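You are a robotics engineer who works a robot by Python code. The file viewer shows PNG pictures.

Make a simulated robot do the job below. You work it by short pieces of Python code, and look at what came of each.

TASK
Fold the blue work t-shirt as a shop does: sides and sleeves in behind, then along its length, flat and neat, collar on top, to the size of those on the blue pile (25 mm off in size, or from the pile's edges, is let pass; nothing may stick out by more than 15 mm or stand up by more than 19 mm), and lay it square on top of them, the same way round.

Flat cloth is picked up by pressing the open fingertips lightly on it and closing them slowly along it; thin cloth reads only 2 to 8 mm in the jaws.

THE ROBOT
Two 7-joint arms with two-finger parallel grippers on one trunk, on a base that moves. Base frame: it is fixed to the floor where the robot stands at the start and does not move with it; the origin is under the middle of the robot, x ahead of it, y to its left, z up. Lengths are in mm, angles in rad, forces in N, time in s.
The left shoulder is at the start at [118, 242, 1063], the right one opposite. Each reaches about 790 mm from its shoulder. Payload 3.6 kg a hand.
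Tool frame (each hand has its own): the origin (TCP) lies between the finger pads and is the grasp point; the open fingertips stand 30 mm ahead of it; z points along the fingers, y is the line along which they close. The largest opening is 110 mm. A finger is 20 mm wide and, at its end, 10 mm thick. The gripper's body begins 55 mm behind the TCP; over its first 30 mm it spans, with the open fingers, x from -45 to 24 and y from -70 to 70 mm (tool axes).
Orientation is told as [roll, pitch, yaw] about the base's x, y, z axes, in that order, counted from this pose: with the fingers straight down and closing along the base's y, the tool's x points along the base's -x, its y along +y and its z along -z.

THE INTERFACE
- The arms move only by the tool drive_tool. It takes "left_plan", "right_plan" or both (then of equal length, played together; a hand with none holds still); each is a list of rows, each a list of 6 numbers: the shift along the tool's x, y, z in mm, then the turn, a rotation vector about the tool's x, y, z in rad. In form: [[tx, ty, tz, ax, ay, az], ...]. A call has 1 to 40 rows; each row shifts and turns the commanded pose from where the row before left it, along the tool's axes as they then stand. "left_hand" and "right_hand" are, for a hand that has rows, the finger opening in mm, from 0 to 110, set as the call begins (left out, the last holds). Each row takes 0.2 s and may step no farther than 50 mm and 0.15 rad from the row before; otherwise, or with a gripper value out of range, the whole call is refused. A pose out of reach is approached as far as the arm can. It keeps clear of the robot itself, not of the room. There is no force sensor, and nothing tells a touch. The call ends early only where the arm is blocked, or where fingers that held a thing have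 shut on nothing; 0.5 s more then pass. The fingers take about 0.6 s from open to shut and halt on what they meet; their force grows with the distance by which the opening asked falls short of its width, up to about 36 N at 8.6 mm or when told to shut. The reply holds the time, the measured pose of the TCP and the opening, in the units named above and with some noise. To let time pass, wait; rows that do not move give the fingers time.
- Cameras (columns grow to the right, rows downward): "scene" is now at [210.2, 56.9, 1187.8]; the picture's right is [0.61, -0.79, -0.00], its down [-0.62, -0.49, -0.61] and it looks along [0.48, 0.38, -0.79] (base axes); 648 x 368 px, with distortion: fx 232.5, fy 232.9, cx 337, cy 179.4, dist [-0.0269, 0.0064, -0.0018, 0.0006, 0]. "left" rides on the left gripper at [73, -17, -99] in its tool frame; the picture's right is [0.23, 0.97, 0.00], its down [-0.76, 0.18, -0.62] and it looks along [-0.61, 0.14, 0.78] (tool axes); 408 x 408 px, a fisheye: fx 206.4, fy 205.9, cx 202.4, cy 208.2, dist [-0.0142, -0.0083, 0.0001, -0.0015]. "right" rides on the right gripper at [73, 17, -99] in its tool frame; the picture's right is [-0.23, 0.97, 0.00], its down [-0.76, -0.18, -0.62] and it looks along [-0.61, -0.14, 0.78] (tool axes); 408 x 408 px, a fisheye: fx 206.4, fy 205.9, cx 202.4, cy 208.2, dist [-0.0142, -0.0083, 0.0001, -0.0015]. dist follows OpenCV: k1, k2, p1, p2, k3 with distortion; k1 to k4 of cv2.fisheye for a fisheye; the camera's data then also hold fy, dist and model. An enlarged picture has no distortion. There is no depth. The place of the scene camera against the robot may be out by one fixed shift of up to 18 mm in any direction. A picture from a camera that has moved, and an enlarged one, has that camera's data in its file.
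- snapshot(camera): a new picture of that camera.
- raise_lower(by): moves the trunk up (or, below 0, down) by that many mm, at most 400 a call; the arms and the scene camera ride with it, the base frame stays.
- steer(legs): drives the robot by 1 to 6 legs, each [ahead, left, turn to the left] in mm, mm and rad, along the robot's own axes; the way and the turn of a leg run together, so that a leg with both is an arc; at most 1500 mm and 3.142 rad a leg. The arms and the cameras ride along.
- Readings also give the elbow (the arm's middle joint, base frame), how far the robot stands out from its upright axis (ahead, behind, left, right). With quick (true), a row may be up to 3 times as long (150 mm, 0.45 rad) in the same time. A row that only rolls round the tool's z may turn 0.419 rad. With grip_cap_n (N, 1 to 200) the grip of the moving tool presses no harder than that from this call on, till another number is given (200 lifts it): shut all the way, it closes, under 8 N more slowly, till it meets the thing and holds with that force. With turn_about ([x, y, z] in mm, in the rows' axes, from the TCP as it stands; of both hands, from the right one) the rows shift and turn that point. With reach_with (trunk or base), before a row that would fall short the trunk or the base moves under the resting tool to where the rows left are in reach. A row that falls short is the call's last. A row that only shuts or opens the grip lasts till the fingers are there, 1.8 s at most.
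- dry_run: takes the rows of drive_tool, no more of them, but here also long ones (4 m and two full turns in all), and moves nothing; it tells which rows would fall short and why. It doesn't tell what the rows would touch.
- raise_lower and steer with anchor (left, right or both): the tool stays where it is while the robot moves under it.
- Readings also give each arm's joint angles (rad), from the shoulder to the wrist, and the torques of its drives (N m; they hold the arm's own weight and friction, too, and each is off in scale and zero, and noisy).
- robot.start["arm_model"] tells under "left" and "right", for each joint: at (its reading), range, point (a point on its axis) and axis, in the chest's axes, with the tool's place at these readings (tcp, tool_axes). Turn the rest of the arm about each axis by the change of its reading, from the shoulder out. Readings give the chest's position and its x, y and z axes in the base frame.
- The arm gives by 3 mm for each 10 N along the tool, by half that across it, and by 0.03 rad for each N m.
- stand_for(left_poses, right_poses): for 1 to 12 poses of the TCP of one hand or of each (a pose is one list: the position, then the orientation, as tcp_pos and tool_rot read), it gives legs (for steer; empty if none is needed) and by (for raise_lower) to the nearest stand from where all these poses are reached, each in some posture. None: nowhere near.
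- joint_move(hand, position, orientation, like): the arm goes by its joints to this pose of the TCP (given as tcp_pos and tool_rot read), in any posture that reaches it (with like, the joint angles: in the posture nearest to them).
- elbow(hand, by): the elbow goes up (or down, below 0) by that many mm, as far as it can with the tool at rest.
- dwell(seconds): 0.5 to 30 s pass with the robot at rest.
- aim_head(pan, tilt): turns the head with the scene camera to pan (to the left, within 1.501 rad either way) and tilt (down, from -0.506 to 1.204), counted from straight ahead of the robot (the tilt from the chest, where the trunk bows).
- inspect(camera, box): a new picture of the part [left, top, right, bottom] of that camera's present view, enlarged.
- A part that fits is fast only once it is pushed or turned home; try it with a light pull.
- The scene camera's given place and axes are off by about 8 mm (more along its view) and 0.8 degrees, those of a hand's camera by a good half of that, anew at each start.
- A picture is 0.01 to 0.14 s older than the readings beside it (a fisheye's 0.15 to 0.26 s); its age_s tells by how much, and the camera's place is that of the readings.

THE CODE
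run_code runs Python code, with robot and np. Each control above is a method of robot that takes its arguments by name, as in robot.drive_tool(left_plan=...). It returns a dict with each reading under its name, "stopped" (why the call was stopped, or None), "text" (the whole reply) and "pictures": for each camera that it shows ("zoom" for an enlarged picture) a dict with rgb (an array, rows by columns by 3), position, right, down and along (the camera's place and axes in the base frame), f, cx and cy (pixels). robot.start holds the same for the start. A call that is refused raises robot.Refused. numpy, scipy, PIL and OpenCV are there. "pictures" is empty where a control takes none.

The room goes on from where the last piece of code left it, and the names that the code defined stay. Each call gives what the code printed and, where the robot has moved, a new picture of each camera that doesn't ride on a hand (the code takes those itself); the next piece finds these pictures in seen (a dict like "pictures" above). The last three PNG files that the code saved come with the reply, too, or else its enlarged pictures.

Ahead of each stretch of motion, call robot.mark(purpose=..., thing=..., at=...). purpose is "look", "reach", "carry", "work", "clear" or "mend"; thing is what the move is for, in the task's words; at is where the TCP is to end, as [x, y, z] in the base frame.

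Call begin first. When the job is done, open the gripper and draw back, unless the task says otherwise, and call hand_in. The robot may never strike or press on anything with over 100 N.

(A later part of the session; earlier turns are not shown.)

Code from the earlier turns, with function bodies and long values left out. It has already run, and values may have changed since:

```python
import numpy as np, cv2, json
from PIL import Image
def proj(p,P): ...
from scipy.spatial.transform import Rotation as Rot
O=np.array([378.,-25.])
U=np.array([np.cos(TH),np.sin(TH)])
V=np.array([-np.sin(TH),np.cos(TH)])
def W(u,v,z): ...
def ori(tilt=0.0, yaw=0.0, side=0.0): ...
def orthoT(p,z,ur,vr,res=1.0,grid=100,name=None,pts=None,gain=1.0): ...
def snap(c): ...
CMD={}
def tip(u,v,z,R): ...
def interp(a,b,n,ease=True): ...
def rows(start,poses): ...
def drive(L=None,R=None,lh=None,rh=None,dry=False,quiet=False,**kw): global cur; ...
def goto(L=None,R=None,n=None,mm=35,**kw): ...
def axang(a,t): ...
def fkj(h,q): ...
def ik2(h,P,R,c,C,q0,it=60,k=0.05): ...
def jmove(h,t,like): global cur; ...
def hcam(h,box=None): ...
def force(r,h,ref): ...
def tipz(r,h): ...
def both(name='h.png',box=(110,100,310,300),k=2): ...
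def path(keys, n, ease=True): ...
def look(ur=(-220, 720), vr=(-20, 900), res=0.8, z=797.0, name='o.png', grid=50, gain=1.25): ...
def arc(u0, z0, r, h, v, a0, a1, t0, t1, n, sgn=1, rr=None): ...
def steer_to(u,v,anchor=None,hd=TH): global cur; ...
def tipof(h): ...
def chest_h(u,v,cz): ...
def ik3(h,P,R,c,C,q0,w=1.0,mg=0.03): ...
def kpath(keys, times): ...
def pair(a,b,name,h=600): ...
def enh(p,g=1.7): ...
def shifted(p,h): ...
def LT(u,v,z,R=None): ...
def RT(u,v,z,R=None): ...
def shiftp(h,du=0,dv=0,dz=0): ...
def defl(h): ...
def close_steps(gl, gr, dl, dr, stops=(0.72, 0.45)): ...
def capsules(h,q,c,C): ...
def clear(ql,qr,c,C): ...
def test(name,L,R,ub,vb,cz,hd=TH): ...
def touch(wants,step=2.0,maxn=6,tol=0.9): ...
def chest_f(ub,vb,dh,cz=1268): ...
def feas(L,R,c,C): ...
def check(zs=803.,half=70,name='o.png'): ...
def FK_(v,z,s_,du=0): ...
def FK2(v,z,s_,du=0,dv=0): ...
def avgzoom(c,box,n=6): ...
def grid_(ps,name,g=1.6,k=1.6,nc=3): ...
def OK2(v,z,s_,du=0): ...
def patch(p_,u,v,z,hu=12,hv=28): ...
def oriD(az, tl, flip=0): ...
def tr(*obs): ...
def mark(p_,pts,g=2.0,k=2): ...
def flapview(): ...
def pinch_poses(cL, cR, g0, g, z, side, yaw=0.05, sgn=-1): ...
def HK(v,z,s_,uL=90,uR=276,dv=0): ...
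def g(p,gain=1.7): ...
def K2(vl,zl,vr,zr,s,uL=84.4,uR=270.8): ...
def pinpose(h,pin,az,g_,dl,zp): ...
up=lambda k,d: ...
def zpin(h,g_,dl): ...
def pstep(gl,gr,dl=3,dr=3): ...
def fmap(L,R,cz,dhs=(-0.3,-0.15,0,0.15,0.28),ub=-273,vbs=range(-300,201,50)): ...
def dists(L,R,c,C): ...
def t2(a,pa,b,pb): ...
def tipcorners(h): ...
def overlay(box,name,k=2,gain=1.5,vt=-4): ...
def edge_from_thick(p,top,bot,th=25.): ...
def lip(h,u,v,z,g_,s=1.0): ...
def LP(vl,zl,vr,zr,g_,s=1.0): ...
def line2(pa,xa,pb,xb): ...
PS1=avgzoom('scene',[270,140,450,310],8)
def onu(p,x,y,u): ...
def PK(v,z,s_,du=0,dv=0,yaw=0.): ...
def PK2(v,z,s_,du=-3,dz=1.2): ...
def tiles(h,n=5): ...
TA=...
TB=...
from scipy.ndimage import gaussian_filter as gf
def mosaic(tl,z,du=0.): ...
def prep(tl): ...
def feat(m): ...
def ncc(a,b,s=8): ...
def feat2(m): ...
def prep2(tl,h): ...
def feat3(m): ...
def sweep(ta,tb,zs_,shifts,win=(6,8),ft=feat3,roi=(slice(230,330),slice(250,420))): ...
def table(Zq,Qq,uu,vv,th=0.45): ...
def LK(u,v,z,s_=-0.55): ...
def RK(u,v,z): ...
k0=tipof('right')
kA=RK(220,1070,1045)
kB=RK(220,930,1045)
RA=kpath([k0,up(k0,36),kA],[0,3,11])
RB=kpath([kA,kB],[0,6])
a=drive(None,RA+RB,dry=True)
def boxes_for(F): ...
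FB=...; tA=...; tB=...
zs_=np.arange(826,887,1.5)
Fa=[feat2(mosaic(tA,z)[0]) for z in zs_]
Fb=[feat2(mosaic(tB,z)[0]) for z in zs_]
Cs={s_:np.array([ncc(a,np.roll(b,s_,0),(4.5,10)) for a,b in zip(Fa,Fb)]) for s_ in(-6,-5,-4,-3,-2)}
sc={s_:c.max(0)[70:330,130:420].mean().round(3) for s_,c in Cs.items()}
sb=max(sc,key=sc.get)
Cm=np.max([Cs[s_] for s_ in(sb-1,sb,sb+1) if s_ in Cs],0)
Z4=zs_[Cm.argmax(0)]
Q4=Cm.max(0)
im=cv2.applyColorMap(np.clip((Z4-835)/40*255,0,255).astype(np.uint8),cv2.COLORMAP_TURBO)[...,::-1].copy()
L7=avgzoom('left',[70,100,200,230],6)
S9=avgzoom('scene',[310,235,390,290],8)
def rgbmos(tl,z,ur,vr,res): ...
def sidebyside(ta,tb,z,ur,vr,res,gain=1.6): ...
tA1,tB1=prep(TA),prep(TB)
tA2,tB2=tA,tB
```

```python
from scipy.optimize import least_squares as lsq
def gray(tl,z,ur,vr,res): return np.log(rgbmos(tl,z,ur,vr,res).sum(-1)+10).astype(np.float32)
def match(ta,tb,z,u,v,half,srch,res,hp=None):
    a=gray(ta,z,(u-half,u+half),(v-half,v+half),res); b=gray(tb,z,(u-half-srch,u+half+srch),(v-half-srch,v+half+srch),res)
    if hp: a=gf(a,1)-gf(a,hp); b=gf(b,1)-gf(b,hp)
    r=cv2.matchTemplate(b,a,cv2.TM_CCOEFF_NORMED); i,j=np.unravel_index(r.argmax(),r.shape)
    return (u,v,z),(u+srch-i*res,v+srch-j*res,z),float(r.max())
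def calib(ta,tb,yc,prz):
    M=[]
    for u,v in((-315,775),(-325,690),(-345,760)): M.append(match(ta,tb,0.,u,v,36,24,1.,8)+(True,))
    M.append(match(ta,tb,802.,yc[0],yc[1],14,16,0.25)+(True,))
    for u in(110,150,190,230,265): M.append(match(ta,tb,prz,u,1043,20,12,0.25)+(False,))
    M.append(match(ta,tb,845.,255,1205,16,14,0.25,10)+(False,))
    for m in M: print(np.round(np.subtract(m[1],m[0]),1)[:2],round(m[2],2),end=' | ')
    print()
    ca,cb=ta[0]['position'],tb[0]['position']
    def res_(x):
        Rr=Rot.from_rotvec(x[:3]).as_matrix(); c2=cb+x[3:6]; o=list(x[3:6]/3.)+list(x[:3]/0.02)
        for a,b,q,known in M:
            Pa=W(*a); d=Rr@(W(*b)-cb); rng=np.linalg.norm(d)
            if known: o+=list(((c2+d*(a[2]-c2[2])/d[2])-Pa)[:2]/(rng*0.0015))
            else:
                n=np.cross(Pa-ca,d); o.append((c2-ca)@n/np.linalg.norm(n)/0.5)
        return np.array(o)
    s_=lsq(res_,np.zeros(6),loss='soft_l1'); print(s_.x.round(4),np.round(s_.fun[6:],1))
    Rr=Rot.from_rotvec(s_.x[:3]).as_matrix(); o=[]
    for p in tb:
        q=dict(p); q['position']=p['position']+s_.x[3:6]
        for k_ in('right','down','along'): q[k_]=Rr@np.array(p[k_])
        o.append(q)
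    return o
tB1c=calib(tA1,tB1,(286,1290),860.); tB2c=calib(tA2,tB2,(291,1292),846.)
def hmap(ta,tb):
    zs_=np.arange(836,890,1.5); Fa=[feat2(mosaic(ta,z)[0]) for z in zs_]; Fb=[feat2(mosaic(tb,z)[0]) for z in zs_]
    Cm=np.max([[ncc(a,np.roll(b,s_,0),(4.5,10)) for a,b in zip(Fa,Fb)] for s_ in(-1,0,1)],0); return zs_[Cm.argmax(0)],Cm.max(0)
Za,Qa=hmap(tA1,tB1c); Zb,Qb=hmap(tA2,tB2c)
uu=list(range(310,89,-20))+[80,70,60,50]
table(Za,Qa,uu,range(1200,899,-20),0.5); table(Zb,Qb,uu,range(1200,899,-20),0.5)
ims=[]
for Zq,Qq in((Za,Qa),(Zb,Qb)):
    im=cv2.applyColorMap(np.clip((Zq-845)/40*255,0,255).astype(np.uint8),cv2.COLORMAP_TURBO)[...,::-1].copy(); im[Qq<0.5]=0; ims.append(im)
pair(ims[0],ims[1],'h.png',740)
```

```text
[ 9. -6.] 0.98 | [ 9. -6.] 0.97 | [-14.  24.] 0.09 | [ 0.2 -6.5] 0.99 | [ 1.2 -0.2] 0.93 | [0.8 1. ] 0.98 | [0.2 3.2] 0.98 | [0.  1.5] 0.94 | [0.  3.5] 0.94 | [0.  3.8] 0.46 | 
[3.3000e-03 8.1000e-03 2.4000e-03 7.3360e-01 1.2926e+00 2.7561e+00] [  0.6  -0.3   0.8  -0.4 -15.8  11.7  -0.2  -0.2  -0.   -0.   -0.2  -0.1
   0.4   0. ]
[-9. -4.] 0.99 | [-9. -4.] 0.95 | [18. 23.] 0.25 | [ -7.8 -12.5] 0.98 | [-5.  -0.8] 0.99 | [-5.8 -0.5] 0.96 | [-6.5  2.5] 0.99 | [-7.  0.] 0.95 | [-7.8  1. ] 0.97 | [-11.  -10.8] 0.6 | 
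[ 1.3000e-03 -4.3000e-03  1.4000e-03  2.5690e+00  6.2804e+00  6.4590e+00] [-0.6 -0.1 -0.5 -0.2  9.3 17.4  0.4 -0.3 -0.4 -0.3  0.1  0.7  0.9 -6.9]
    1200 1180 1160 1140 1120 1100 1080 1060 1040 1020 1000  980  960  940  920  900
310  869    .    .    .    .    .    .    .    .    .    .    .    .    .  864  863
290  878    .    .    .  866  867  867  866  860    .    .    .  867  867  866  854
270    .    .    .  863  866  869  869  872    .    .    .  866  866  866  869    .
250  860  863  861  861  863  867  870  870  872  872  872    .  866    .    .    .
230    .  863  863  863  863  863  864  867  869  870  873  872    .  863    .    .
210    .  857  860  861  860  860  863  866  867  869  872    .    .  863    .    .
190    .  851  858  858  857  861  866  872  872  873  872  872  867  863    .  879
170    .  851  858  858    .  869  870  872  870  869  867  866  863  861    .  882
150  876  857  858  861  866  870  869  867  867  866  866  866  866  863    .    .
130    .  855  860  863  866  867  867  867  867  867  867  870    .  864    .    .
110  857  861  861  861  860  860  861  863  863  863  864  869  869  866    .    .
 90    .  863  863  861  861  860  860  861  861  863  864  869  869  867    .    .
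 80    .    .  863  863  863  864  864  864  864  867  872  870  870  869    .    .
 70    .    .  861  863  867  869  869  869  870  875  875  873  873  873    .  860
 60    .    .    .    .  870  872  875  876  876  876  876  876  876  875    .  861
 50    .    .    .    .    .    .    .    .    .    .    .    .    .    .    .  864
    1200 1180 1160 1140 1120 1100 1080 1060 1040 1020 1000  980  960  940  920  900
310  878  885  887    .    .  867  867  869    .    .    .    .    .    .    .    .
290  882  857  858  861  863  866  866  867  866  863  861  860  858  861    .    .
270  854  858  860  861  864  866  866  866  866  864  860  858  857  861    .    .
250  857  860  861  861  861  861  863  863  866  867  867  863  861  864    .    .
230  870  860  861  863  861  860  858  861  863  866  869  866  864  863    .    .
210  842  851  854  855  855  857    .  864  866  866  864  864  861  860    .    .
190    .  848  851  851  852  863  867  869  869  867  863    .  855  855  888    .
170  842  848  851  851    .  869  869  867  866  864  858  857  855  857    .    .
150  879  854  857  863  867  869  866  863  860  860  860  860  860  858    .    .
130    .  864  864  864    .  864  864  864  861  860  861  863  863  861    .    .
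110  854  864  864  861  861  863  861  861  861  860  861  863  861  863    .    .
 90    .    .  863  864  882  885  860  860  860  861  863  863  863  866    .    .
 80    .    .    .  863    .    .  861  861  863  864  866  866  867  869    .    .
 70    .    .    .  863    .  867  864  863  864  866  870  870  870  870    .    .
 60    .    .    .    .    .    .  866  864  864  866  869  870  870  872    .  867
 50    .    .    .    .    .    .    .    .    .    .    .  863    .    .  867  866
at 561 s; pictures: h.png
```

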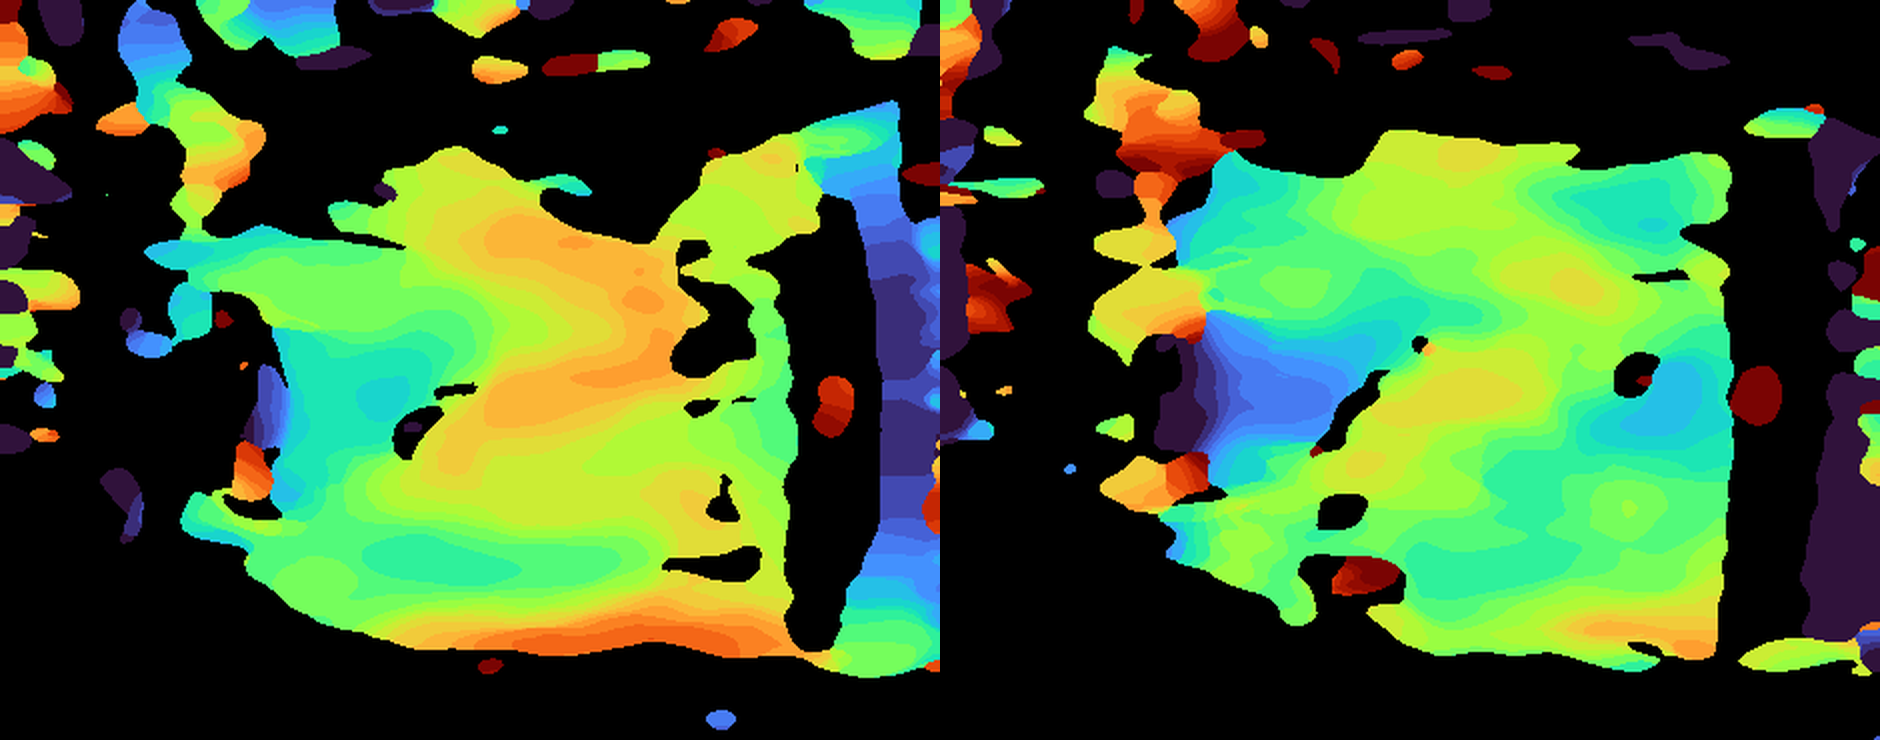

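```python
l7=shifted(L7,'left')
print('apex',tr((S9,253,86),(l7,190,207)),'crest',tr((S9,296,168),(l7,175,150)),'A foot',tr((S9,487,36),(l7,99,157)))
La=avgzoom('left',[115,130,165,185],6); Sa=avgzoom('scene',[325,240,365,280],8); pair(g(La,1.8),g(Sa,1.8),'h.png',640)
# outlines: bare pile (head view before) against the shirt now (right camera from above)
a=orthoT(PS1,824.,(-20,400),(820,1300),0.5,grid=0,gain=1.3)
def bluemask(im):
    f=im.astype(float); m=((f[...,2]>f[...,0]*1.25)&(f[...,2]>f[...,1]*1.12)).astype(np.uint8); m=cv2.morphologyEx(m,cv2.MORPH_CLOSE,np.ones((3,3),np.uint8))
    m[:,:110]=0; m[:,862:]=0
    n,lab=cv2.connectedComponents(m); m=(lab==lab[450,650]).astype(np.uint8); cs,_=cv2.findContours(m,cv2.RETR_EXTERNAL,cv2.CHAIN_APPROX_NONE); return max(cs,key=len)
cp=bluemask(a)
Sx=avgzoom('scene',[262,150,460,300],6); b=orthoT(Sx,850.,(-20,400),(820,1300),0.5,grid=50,gain=1.3)
cv2.drawContours(b,[cp],-1,(255,255,0),1); Image.fromarray(b).save('o.png')
c=orthoT(shifted(FB,'right'),850.,(-20,400),(820,1300),0.5,grid=50,gain=1.4); cv2.drawContours(c,[cp],-1,(255,255,0),1); Image.fromarray(c).save('s.png')
```

```text
apex (array([  99., 1110.,  854.]), np.float64(0.0)) crest (array([  67., 1105.,  860.]), np.float64(2.1)) A foot (array([ 100., 1030.,  843.]), np.float64(1.0))
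at 561 s; pictures: h.png, o.png, s.png
```

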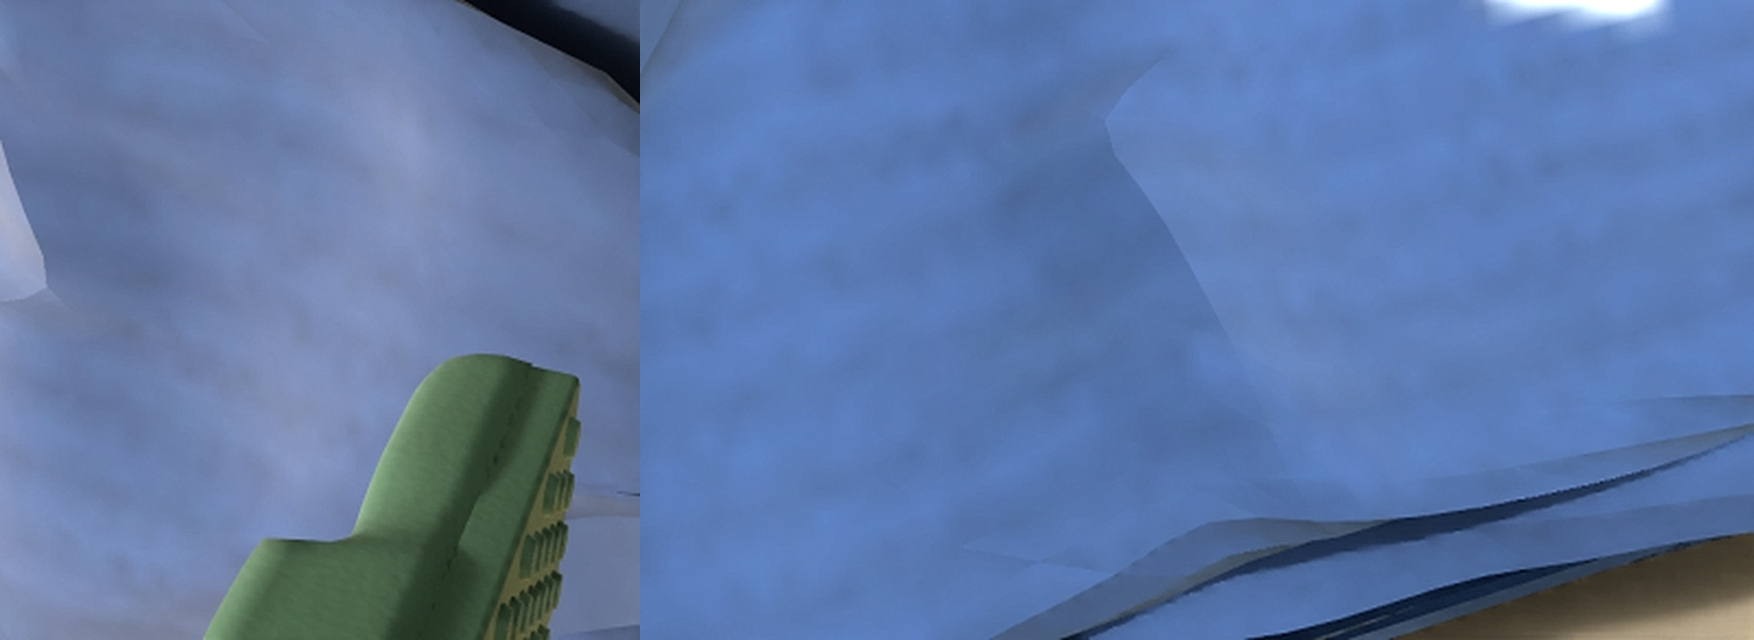

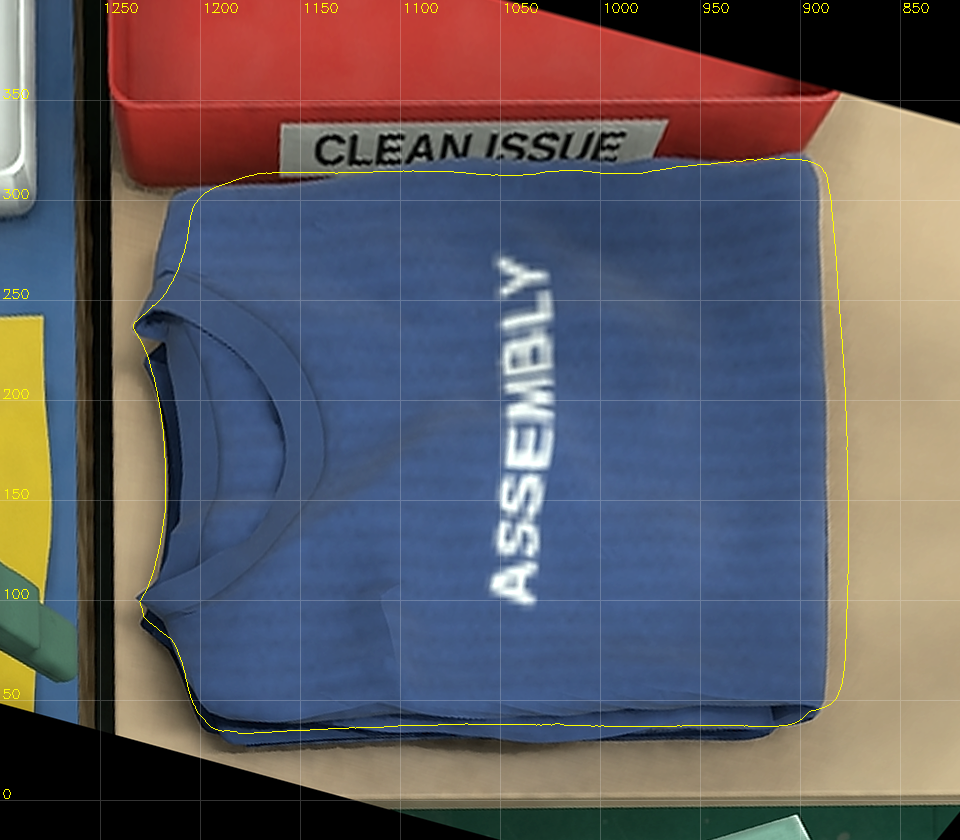

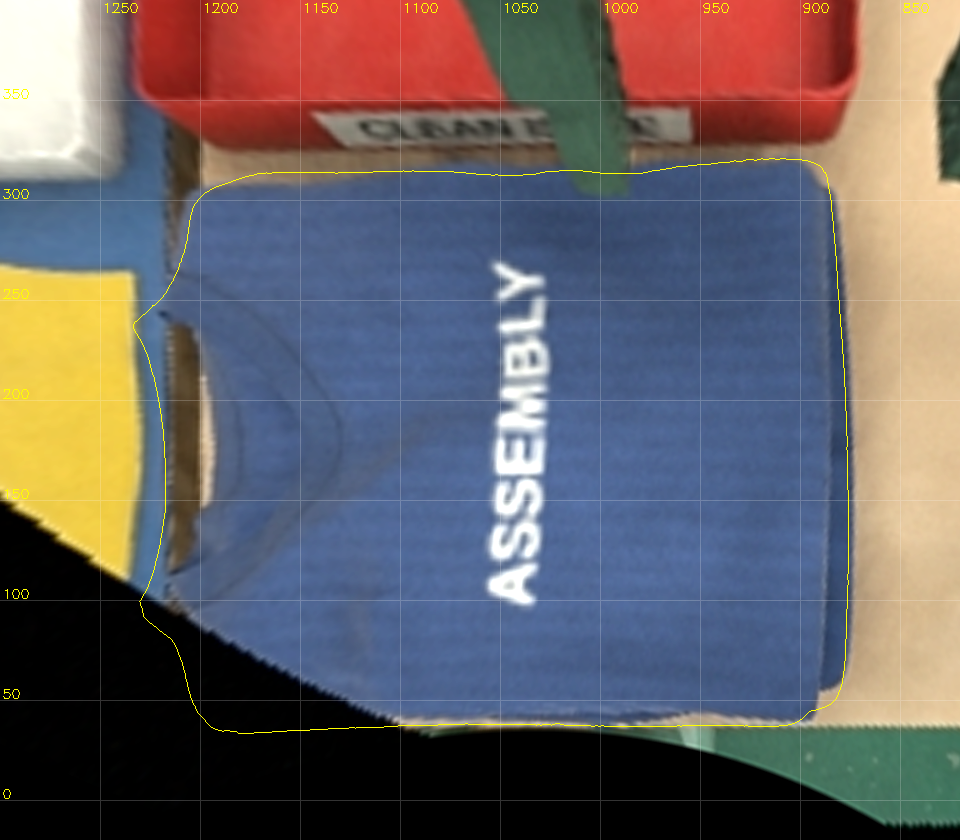

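```python
k0=(tipof('left'),tipof('right'))
Rl=ori(0,0.03,-0.1); Rr_=ori(-0.3,0.03,0)
kL=LT(80,1172,850,Rl); kR=RT(66,948,849,Rr_)
L=kpath([k0[0],LT(76,1180,895,ori(0,0.03,-0.15)),up(kL,22),kL],[0,7,9,12]); R=kpath([k0[1],RT(80,946,905,Rr_),up(kR,28),kR],[0,7,9,12])
eR=tip(*RT(66,936,844,Rr_))
a=drive(L+[L[-1]],R+[eR],dry=True)
for nm,(a_,b_) in dict(L=(CMD['left'],L),R=(CMD['right'],R)).items():
    r_=np.array(rows(a_,b_)); print(nm,np.linalg.norm(r_[:,:3],axis=1).max(),np.linalg.norm(r_[:,3:],axis=1).max())
if 'every row is in reach' in a['text']:
    robot.mark(purpose='reach',thing='near shoulder and fold end of the blue work t-shirt',at=[float(x) for x in R[-1][0]])
    drive(L,R,lh=14,rh=30); print(defl('left'),defl('right'))
    pc=avgzoom('right',[90,70,310,280],3); pb=avgzoom('left',[70,80,290,280],3); pair(g(pb,1.7),g(pc,1.6),'h.png',816)
```

```text
every row is in reach
L 24.32921596214587 0.0285714285714287
R 36.551566420085614 0.0428571428571429
t 564.1 stop None base [-276.9 1172. ] 0.283 chest [-221.  1187.9 1174.9] bow 0.159
  left tcp [  68.2 1179.9  882.2] tip [  68.2 1176.8  852.4] rot [-0.101  0.003  0.023] gap 13.8 q [ 1.56  0.   -1.75  1.8   1.84 -1.6   2.05] tq [9.05, -2.39, 9.05, 0.72, -0.01, 0.13, -0.05]
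  right tcp [ 53.  943.3 877.1] tip [ 44.3 943.2 848.4] rot [0.007 0.295 0.039] gap 29.4 q [ 1.47  1.44 -1.78  2.42  1.98 -1.66  1.71] tq [5.67, 4.4, 2.97, 2.18, -0.27, 0.13, 0.08]
-0.1501249583407116 1.4399053262318375
at 565 s; pictures: scene, h.png
```

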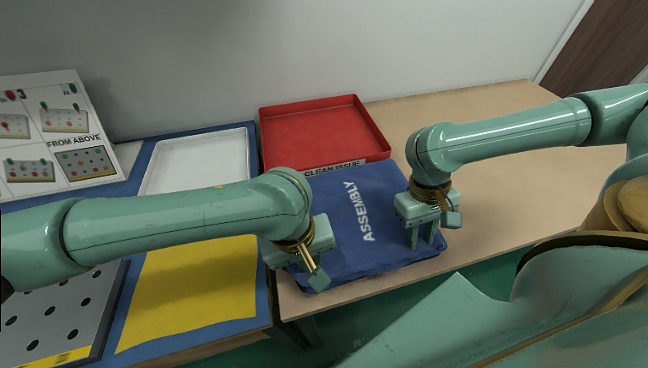

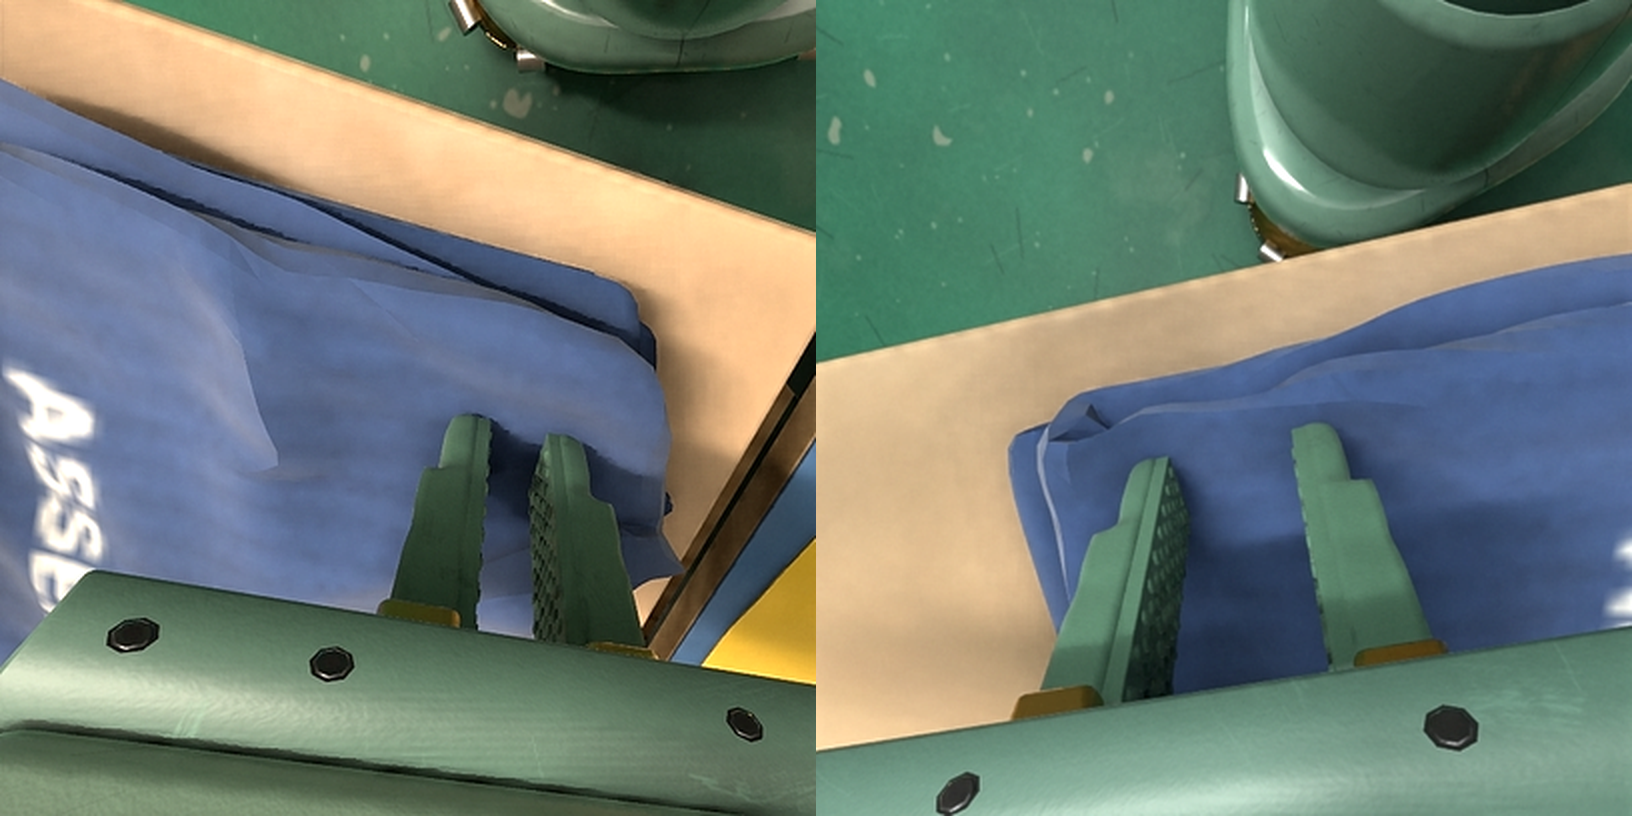

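```python
robot.mark(purpose='work',thing='wave in the folded blue work t-shirt',at=[float(x) for x in shiftp('right',0,-12,0)[0]])
drive([shiftp('left',dz=-5.5)],None,quiet=True); print(defl('left'))
drive([CMD['left']]*4,interp(CMD['right'],shiftp('right',0,-12,0),4)); print(defl('left'),defl('right'))
pc=avgzoom('right',[90,70,310,280],3); pb=avgzoom('left',[70,80,290,280],3); pair(g(pb,1.7),g(pc,1.6),'h.png',816)
S8=avgzoom('scene',[262,150,460,300],6); im=Image.fromarray(g(S8,1.5)); im.resize((im.width*2,im.height*2),Image.LANCZOS).save('s.png')
```

```text
0.6498750416592429
t 566.6 stop None base [-276.9 1172. ] 0.283 chest [-220.9 1188.4 1174.8] bow 0.159
  left tcp [  68.4 1180.6  877.7] tip [  68.4 1177.5  847.9] rot [-0.103  0.002  0.023] gap 13.8 q [ 1.55  0.   -1.75  1.8   1.83 -1.59  2.04] tq [8.4, -1.78, 7.08, 0.45, -0.04, -0.05, -0.04]
  right tcp [ 52.8 932.7 876.6] tip [ 44.1 932.7 847.9] rot [0.012 0.295 0.042] gap 29.3 q [ 1.46  1.48 -1.77  2.41  1.97 -1.65  1.66] tq [4.35, 5.5, 2.69, 1.24, -0.38, -0.56, 0.1]
0.8498750416592884 0.9399053262318375
at 567 s; pictures: scene, h.png, s.png
```

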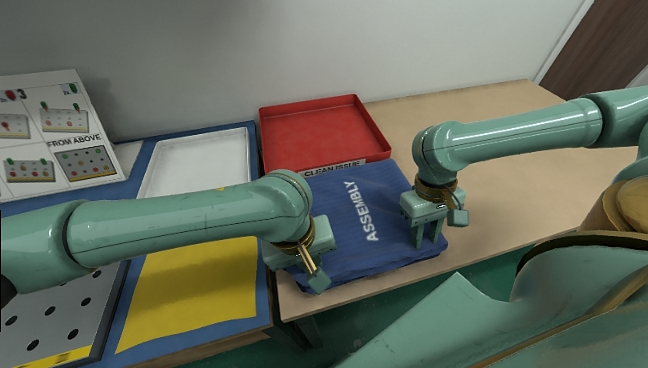

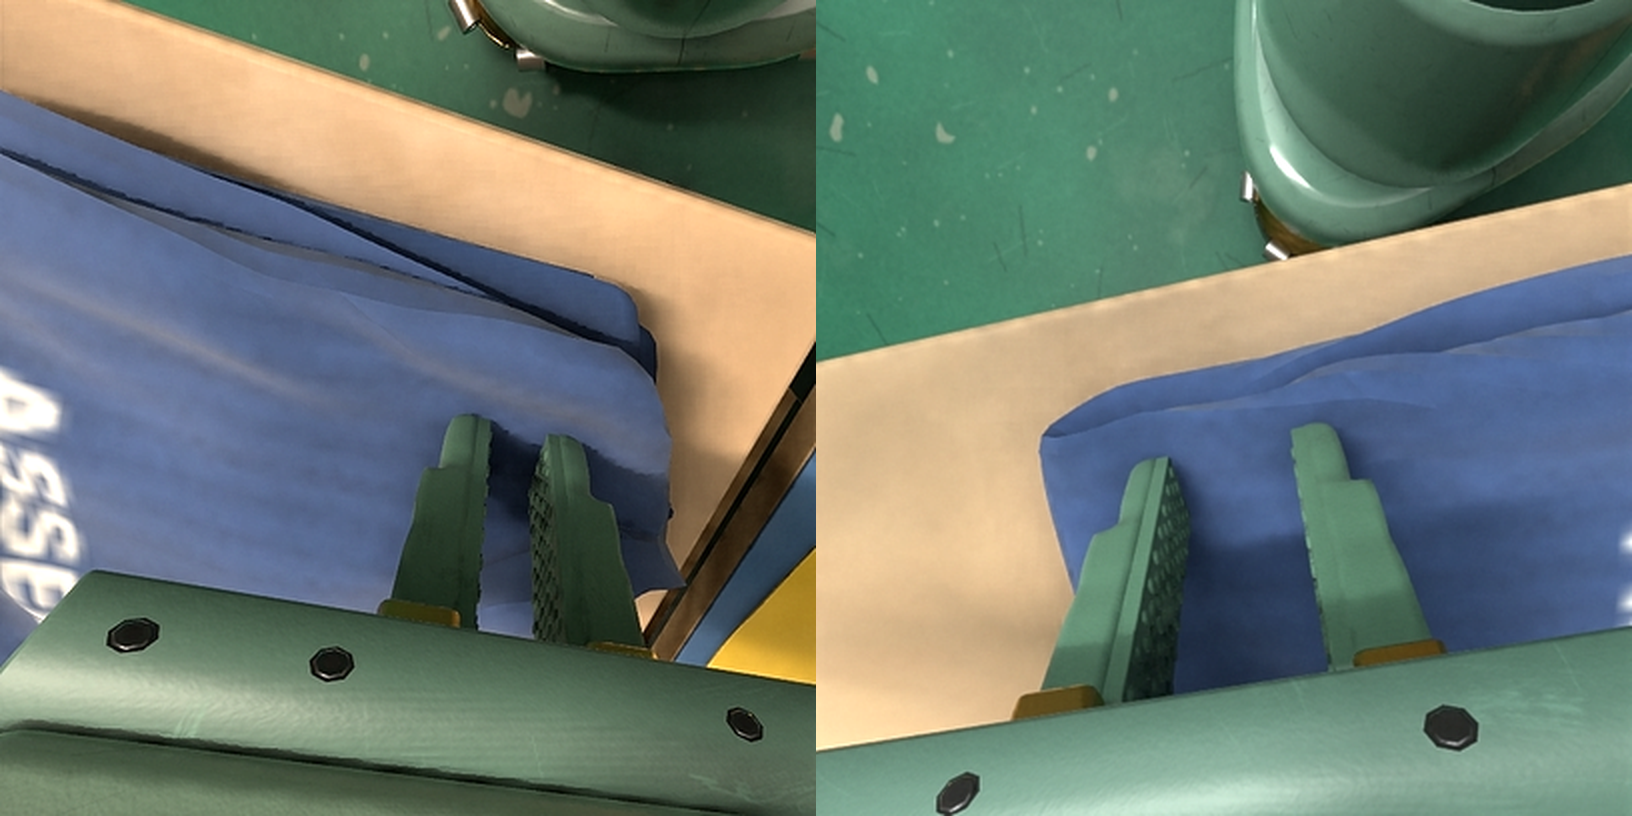

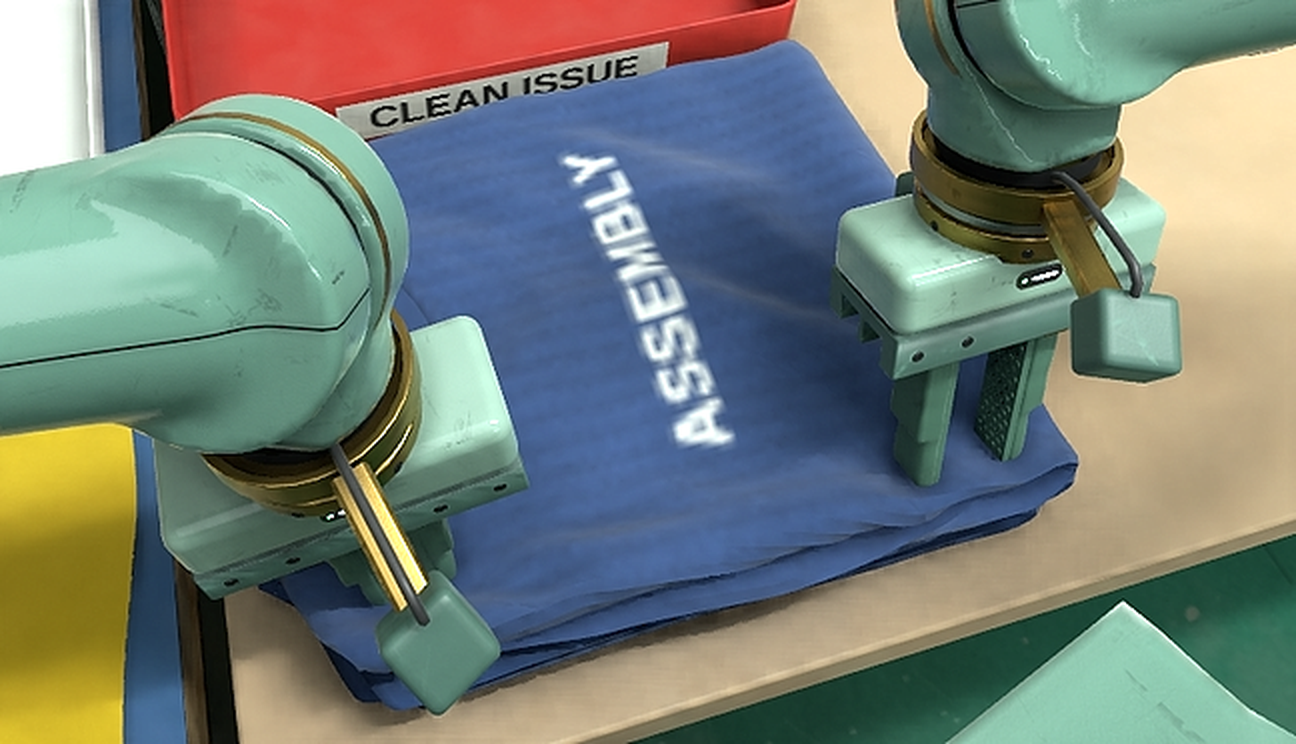

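```python
k0=(tipof('left'),tipof('right'))
kL=LT(10,1300,975,ori(0,0.03,-0.35)); kA=RK(200,940,1040); kB=RK(200,815,1040)
L0=kpath([k0[0],up(k0[0],30)],[0,3]); R0_=kpath([k0[1],up(k0[1],34)],[0,3])
L1=kpath([up(k0[0],30),kL],[0,8]); R1=kpath([up(k0[1],34),kA],[0,8]); RB=kpath([kA,kB],[0,5])
a=drive(L0+L1+[L1[-1]]*5,R0_+R1+RB,dry=True)
if 'every row is in reach' in a['text']:
    robot.mark(purpose='clear',thing='folded blue work t-shirt on the blue pile',at=[float(x) for x in RB[-1][0]])
    drive(L0,R0_,quiet=True); drive(L1,R1,lh=80,rh=80)
    def tl_(F): return [avgzoom('right',b_,6) for b_ in boxes_for(F)+[[70,0,200,110],[150,0,280,110]]]
    FA3=hcam('right'); TA3=tl_(FA3)
    drive(None,RB); FB3=hcam('right'); TB3=tl_(FB3)
    Sx=avgzoom('scene',[262,150,460,300],8); im=Image.fromarray(g(Sx,1.5)); im.resize((im.width*2,im.height*2),Image.LANCZOS).save('s.png')
    b=orthoT(Sx,850.,(-20,400),(820,1300),0.5,grid=50,gain=1.3); cv2.drawContours(b,[cp],-1,(255,255,0),1); Image.fromarray(b).save('o.png')
    tA3,tB3=prep(TA3),prep(TB3)
    Image.fromarray(np.concatenate([sidebyside(tA3,tB3,0.,(-600,-100),(100,1300),2),sidebyside(tA3,tB3,800.,(0,450),(800,1400),1,1.2)],0)).save('h.png')
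```

```text
every row is in reach
t 570.1 stop None base [-276.9 1172. ] 0.283 chest [-221.2 1187.6 1176.6] bow 0.158
  left tcp [  -1.9 1315.5 1005.8] tip [  -1.8 1305.1  977.6] rot [-0.351  0.007  0.025] gap 79.5 q [ 1.7   0.67 -1.5   2.4   2.08 -1.52  1.92] tq [8.48, -0.84, 7.34, -0.76, 0.13, 0.21, 0.0]
  right tcp [ 178.3  936.  1067.5] tip [ 178.2  936.1 1037.5] rot [0.002 0.003 0.035] gap 80.2 q [ 1.92  1.38 -1.47  2.2   2.56 -2.23  1.88] tq [8.71, -1.97, 5.01, -0.48, -0.18, 0.1, 0.11]
t 571.4 stop None base [-276.9 1172. ] 0.283 chest [-220.1 1187.4 1174.4] bow 0.16
  left tcp [-8.0000e-01  1.3152e+03  1.0056e+03] tip [-8.0000e-01  1.3049e+03  9.7740e+02] rot [-0.349  0.009  0.027] gap 79.5 q [ 1.71  0.67 -1.49  2.4   2.09 -1.52  1.92] tq [8.49, -0.98, 7.76, -0.52, 0.07, 0.25, -0.03]
  right tcp [ 178.8  809.9 1067. ] tip [ 178.8  810.  1037. ] rot [0.005 0.    0.037] gap 80.2 q [ 1.94  1.68 -1.47  2.07  2.58 -2.35  1.52] tq [5.87, -4.32, 4.96, 0.31, -0.09, 0.03, 0.1]
at 571 s; pictures: scene, s.png, o.png, h.png
```

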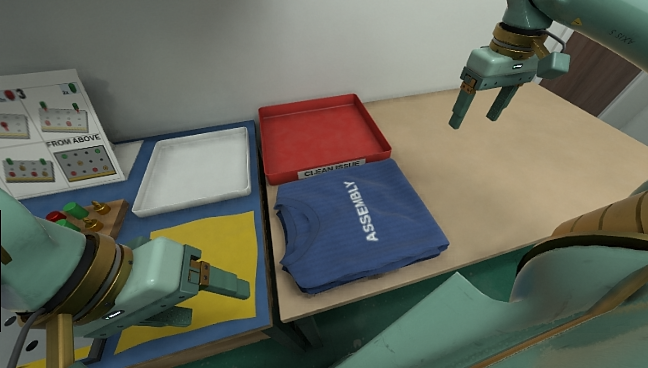

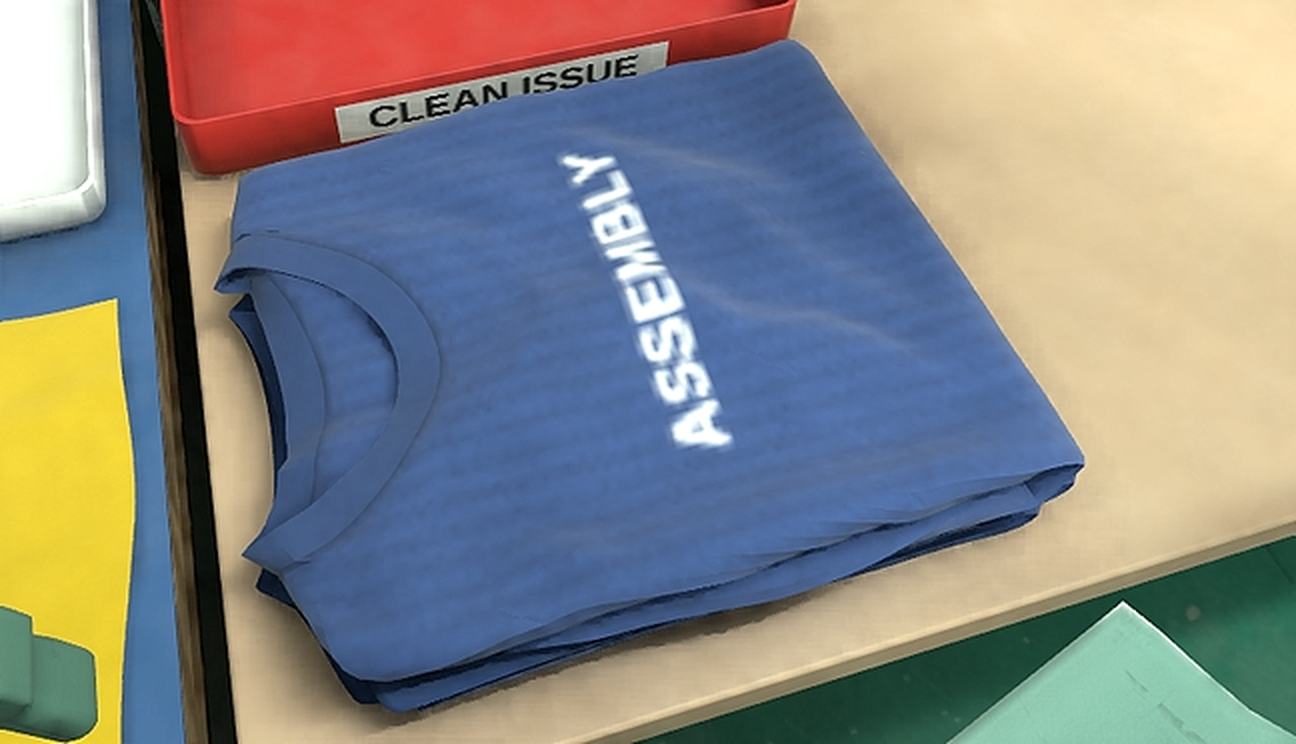

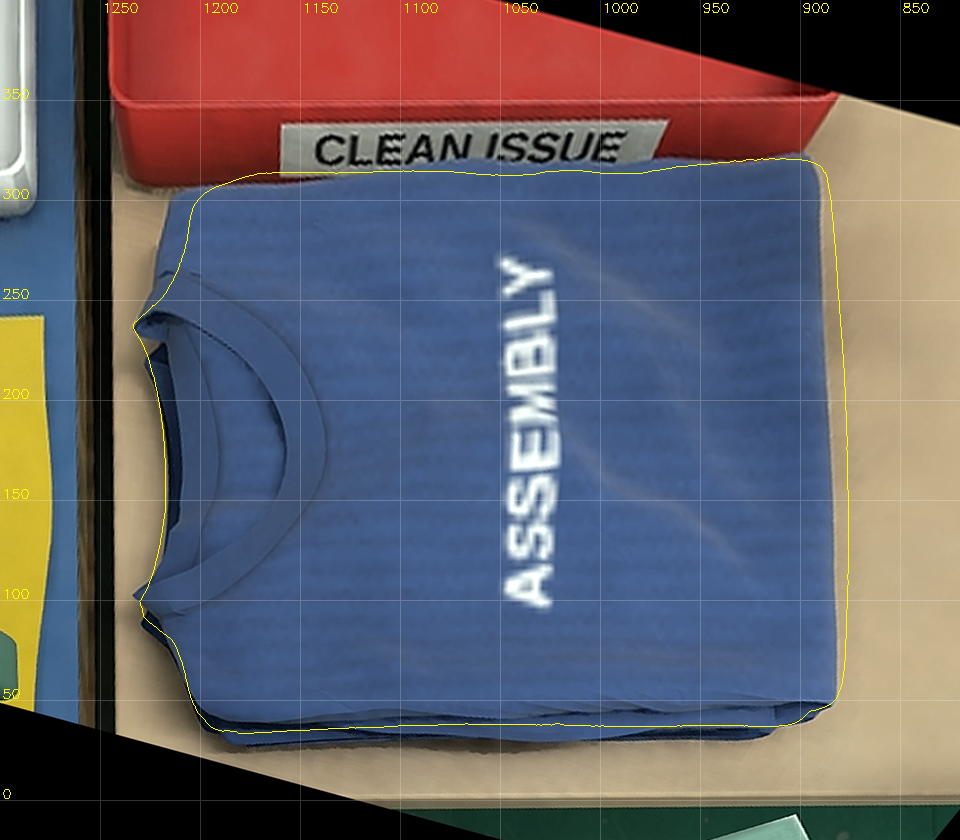

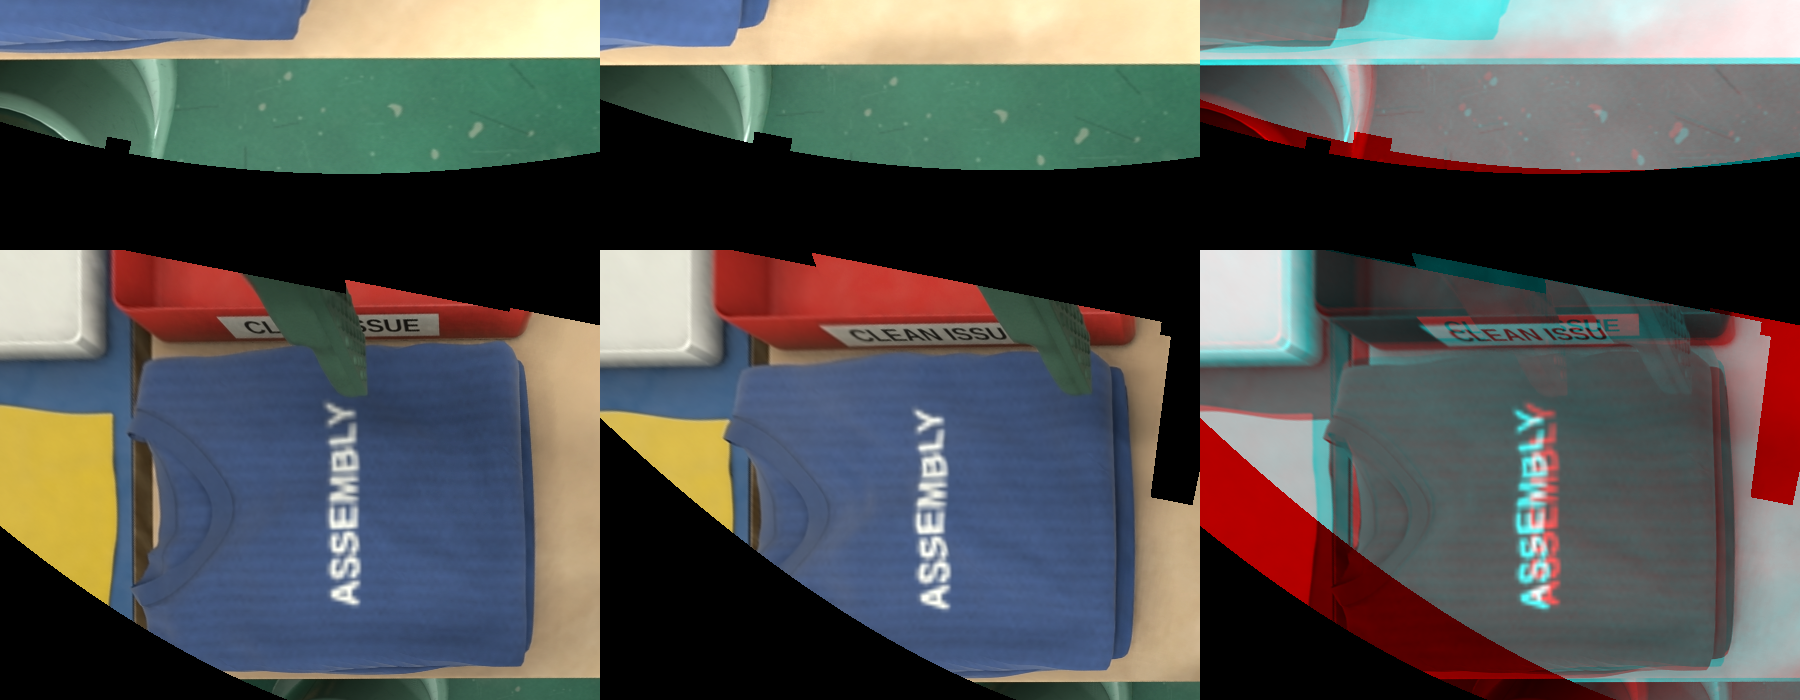

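```python
def calib3(ta,tb):
    M=[]
    for u,v in((-315,775),(-325,510),(-365,350),(-255,725)): M.append(match(ta,tb,0.,u,v,30,26,1.,8)+(True,))
    M.append(match(ta,tb,802.,284,1292,10,24,0.25)+(True,))
    for u in(110,150,190,230,265): M.append(match(ta,tb,835.,u,1048,20,16,0.25)+(False,))
    for m in M: print(np.round(np.subtract(m[1],m[0]),1)[:2],round(m[2],2),end=' | ')
    print(); M=[m for m in M if m[2]>0.8]
    ca,cb=ta[0]['position'],tb[0]['position']
    def res_(x):
        Rr=Rot.from_rotvec(x[:3]).as_matrix(); c2=cb+x[3:6]; o=list(x[3:6]/4.)+list(x[:3]/0.02)
        for a,b,q,known in M:
            Pa=W(*a); d=Rr@(W(*b)-cb); rng=np.linalg.norm(d)
            if known: o+=list(((c2+d*(a[2]-c2[2])/d[2])-Pa)[:2]/(rng*0.0015))
            else:
                n=np.cross(Pa-ca,d); o.append((c2-ca)@n/np.linalg.norm(n)/0.5)
        return np.array(o)
    s_=lsq(res_,np.zeros(6),loss='soft_l1'); print(s_.x.round(4),np.round(s_.fun[6:],1))
    Rr=Rot.from_rotvec(s_.x[:3]).as_matrix(); o=[]
    for p in tb:
        q=dict(p); q['position']=p['position']+s_.x[3:6]
        for k_ in('right','down','along'): q[k_]=Rr@np.array(p[k_])
        o.append(q)
    return o
tB3c=calib3(tA3,tB3); Zc,Qc=hmap(tA3,tB3c)
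table(Zc,Qc,uu,range(1200,899,-20),0.5)
roi=(slice(70,330),slice(130,415)); zz=Zc[roi][Qc[roi]>0.6]; print('percentiles',np.percentile(zz,[2,25,50,75,95,99]))
im=cv2.applyColorMap(np.clip((Zc-845)/40*255,0,255).astype(np.uint8),cv2.COLORMAP_TURBO)[...,::-1].copy(); im[Qc<0.5]=0
Image.fromarray(im).resize((940,740),Image.NEAREST).save('h.png')
fl=avgzoom('left',[50,90,230,270],5); Image.fromarray(g(fl,1.7)).resize((816,816),Image.LANCZOS).save('f.png')
S=snap('scene'); Image.fromarray(g(S,1.3)).resize((1296,736),Image.LANCZOS).save('s.png')
```

```text
[-11. -11.] 0.99 | [-11. -11.] 0.99 | [-12. -12.] 0.99 | [-12. -11.] 0.91 | [ -6.  -16.2] 0.94 | [-3.8 -2.8] 0.99 | [-4.5 -2.2] 0.98 | [-5.  -0.2] 0.98 | [-5.5 -2.5] 0.97 | [-6.  -1.5] 0.98 | 
[ 7.1000e-03 -5.1000e-03  2.6000e-03  6.5760e-01  6.0013e+00  2.8784e+00] [-0.2 -0.1  0.4  0.3  0.4  0.1 -0.7 -0.2  0.3 -0.2  0.  -0.4 -0.1  0.
  0.3]
    1200 1180 1160 1140 1120 1100 1080 1060 1040 1020 1000  980  960  940  920  900
310  878  878    .    .    .    .    .    .    .    .  860  858  857    .    .    .
290  857  851  851  854    .  860  860    .    .    .  852  854  854    .    .  843
270  846  852  852  854  857  858  857  858  858  857  852  851  851  855    .  843
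250  852  854  855  854  854  857  858  857  860  860  858  854  852    .    .  843
230  863  852  855  857  857  852  852  855  857  860  860  858  855  852  855  843
210    .  873  849  849  852  855  855  857  857  857  855  855  854    .    .  851
190    .  842  846  846  849    .    .  860  861  858  854  854  852  849  852  851
170    .  840  845  848  852  860  861  861  861  861  852  851  851  849  849  849
150    .  845  848  854  858  860  860  855  855  855  858  855  852  851  851  848
130    .    .  851  855  858  860  858  857  854  852  855  857  857  854  854  848
110    .    .    .  852  854  854  854  854  854  852  851  852  854  854  855  852
 90    .    .    .    .    .  851  852  852  852  851  851  851  851  851  854  852
 80    .    .    .    .    .    .  852  854  854  854  854  854  852  854  854  852
 70    .    .    .    .    .    .    .    .  860  860  858  858  858  858  858  843
 60    .    .    .    .    .    .    .    .  860  861  863  861  861  861  861    .
 50    .    .    .    .    .    .    .    .    .    .  855  858  858    .  860  857
percentiles [845.  852.5 854.  857.  861.5 863. ]
at 571 s; pictures: h.png, f.png, s.png
```

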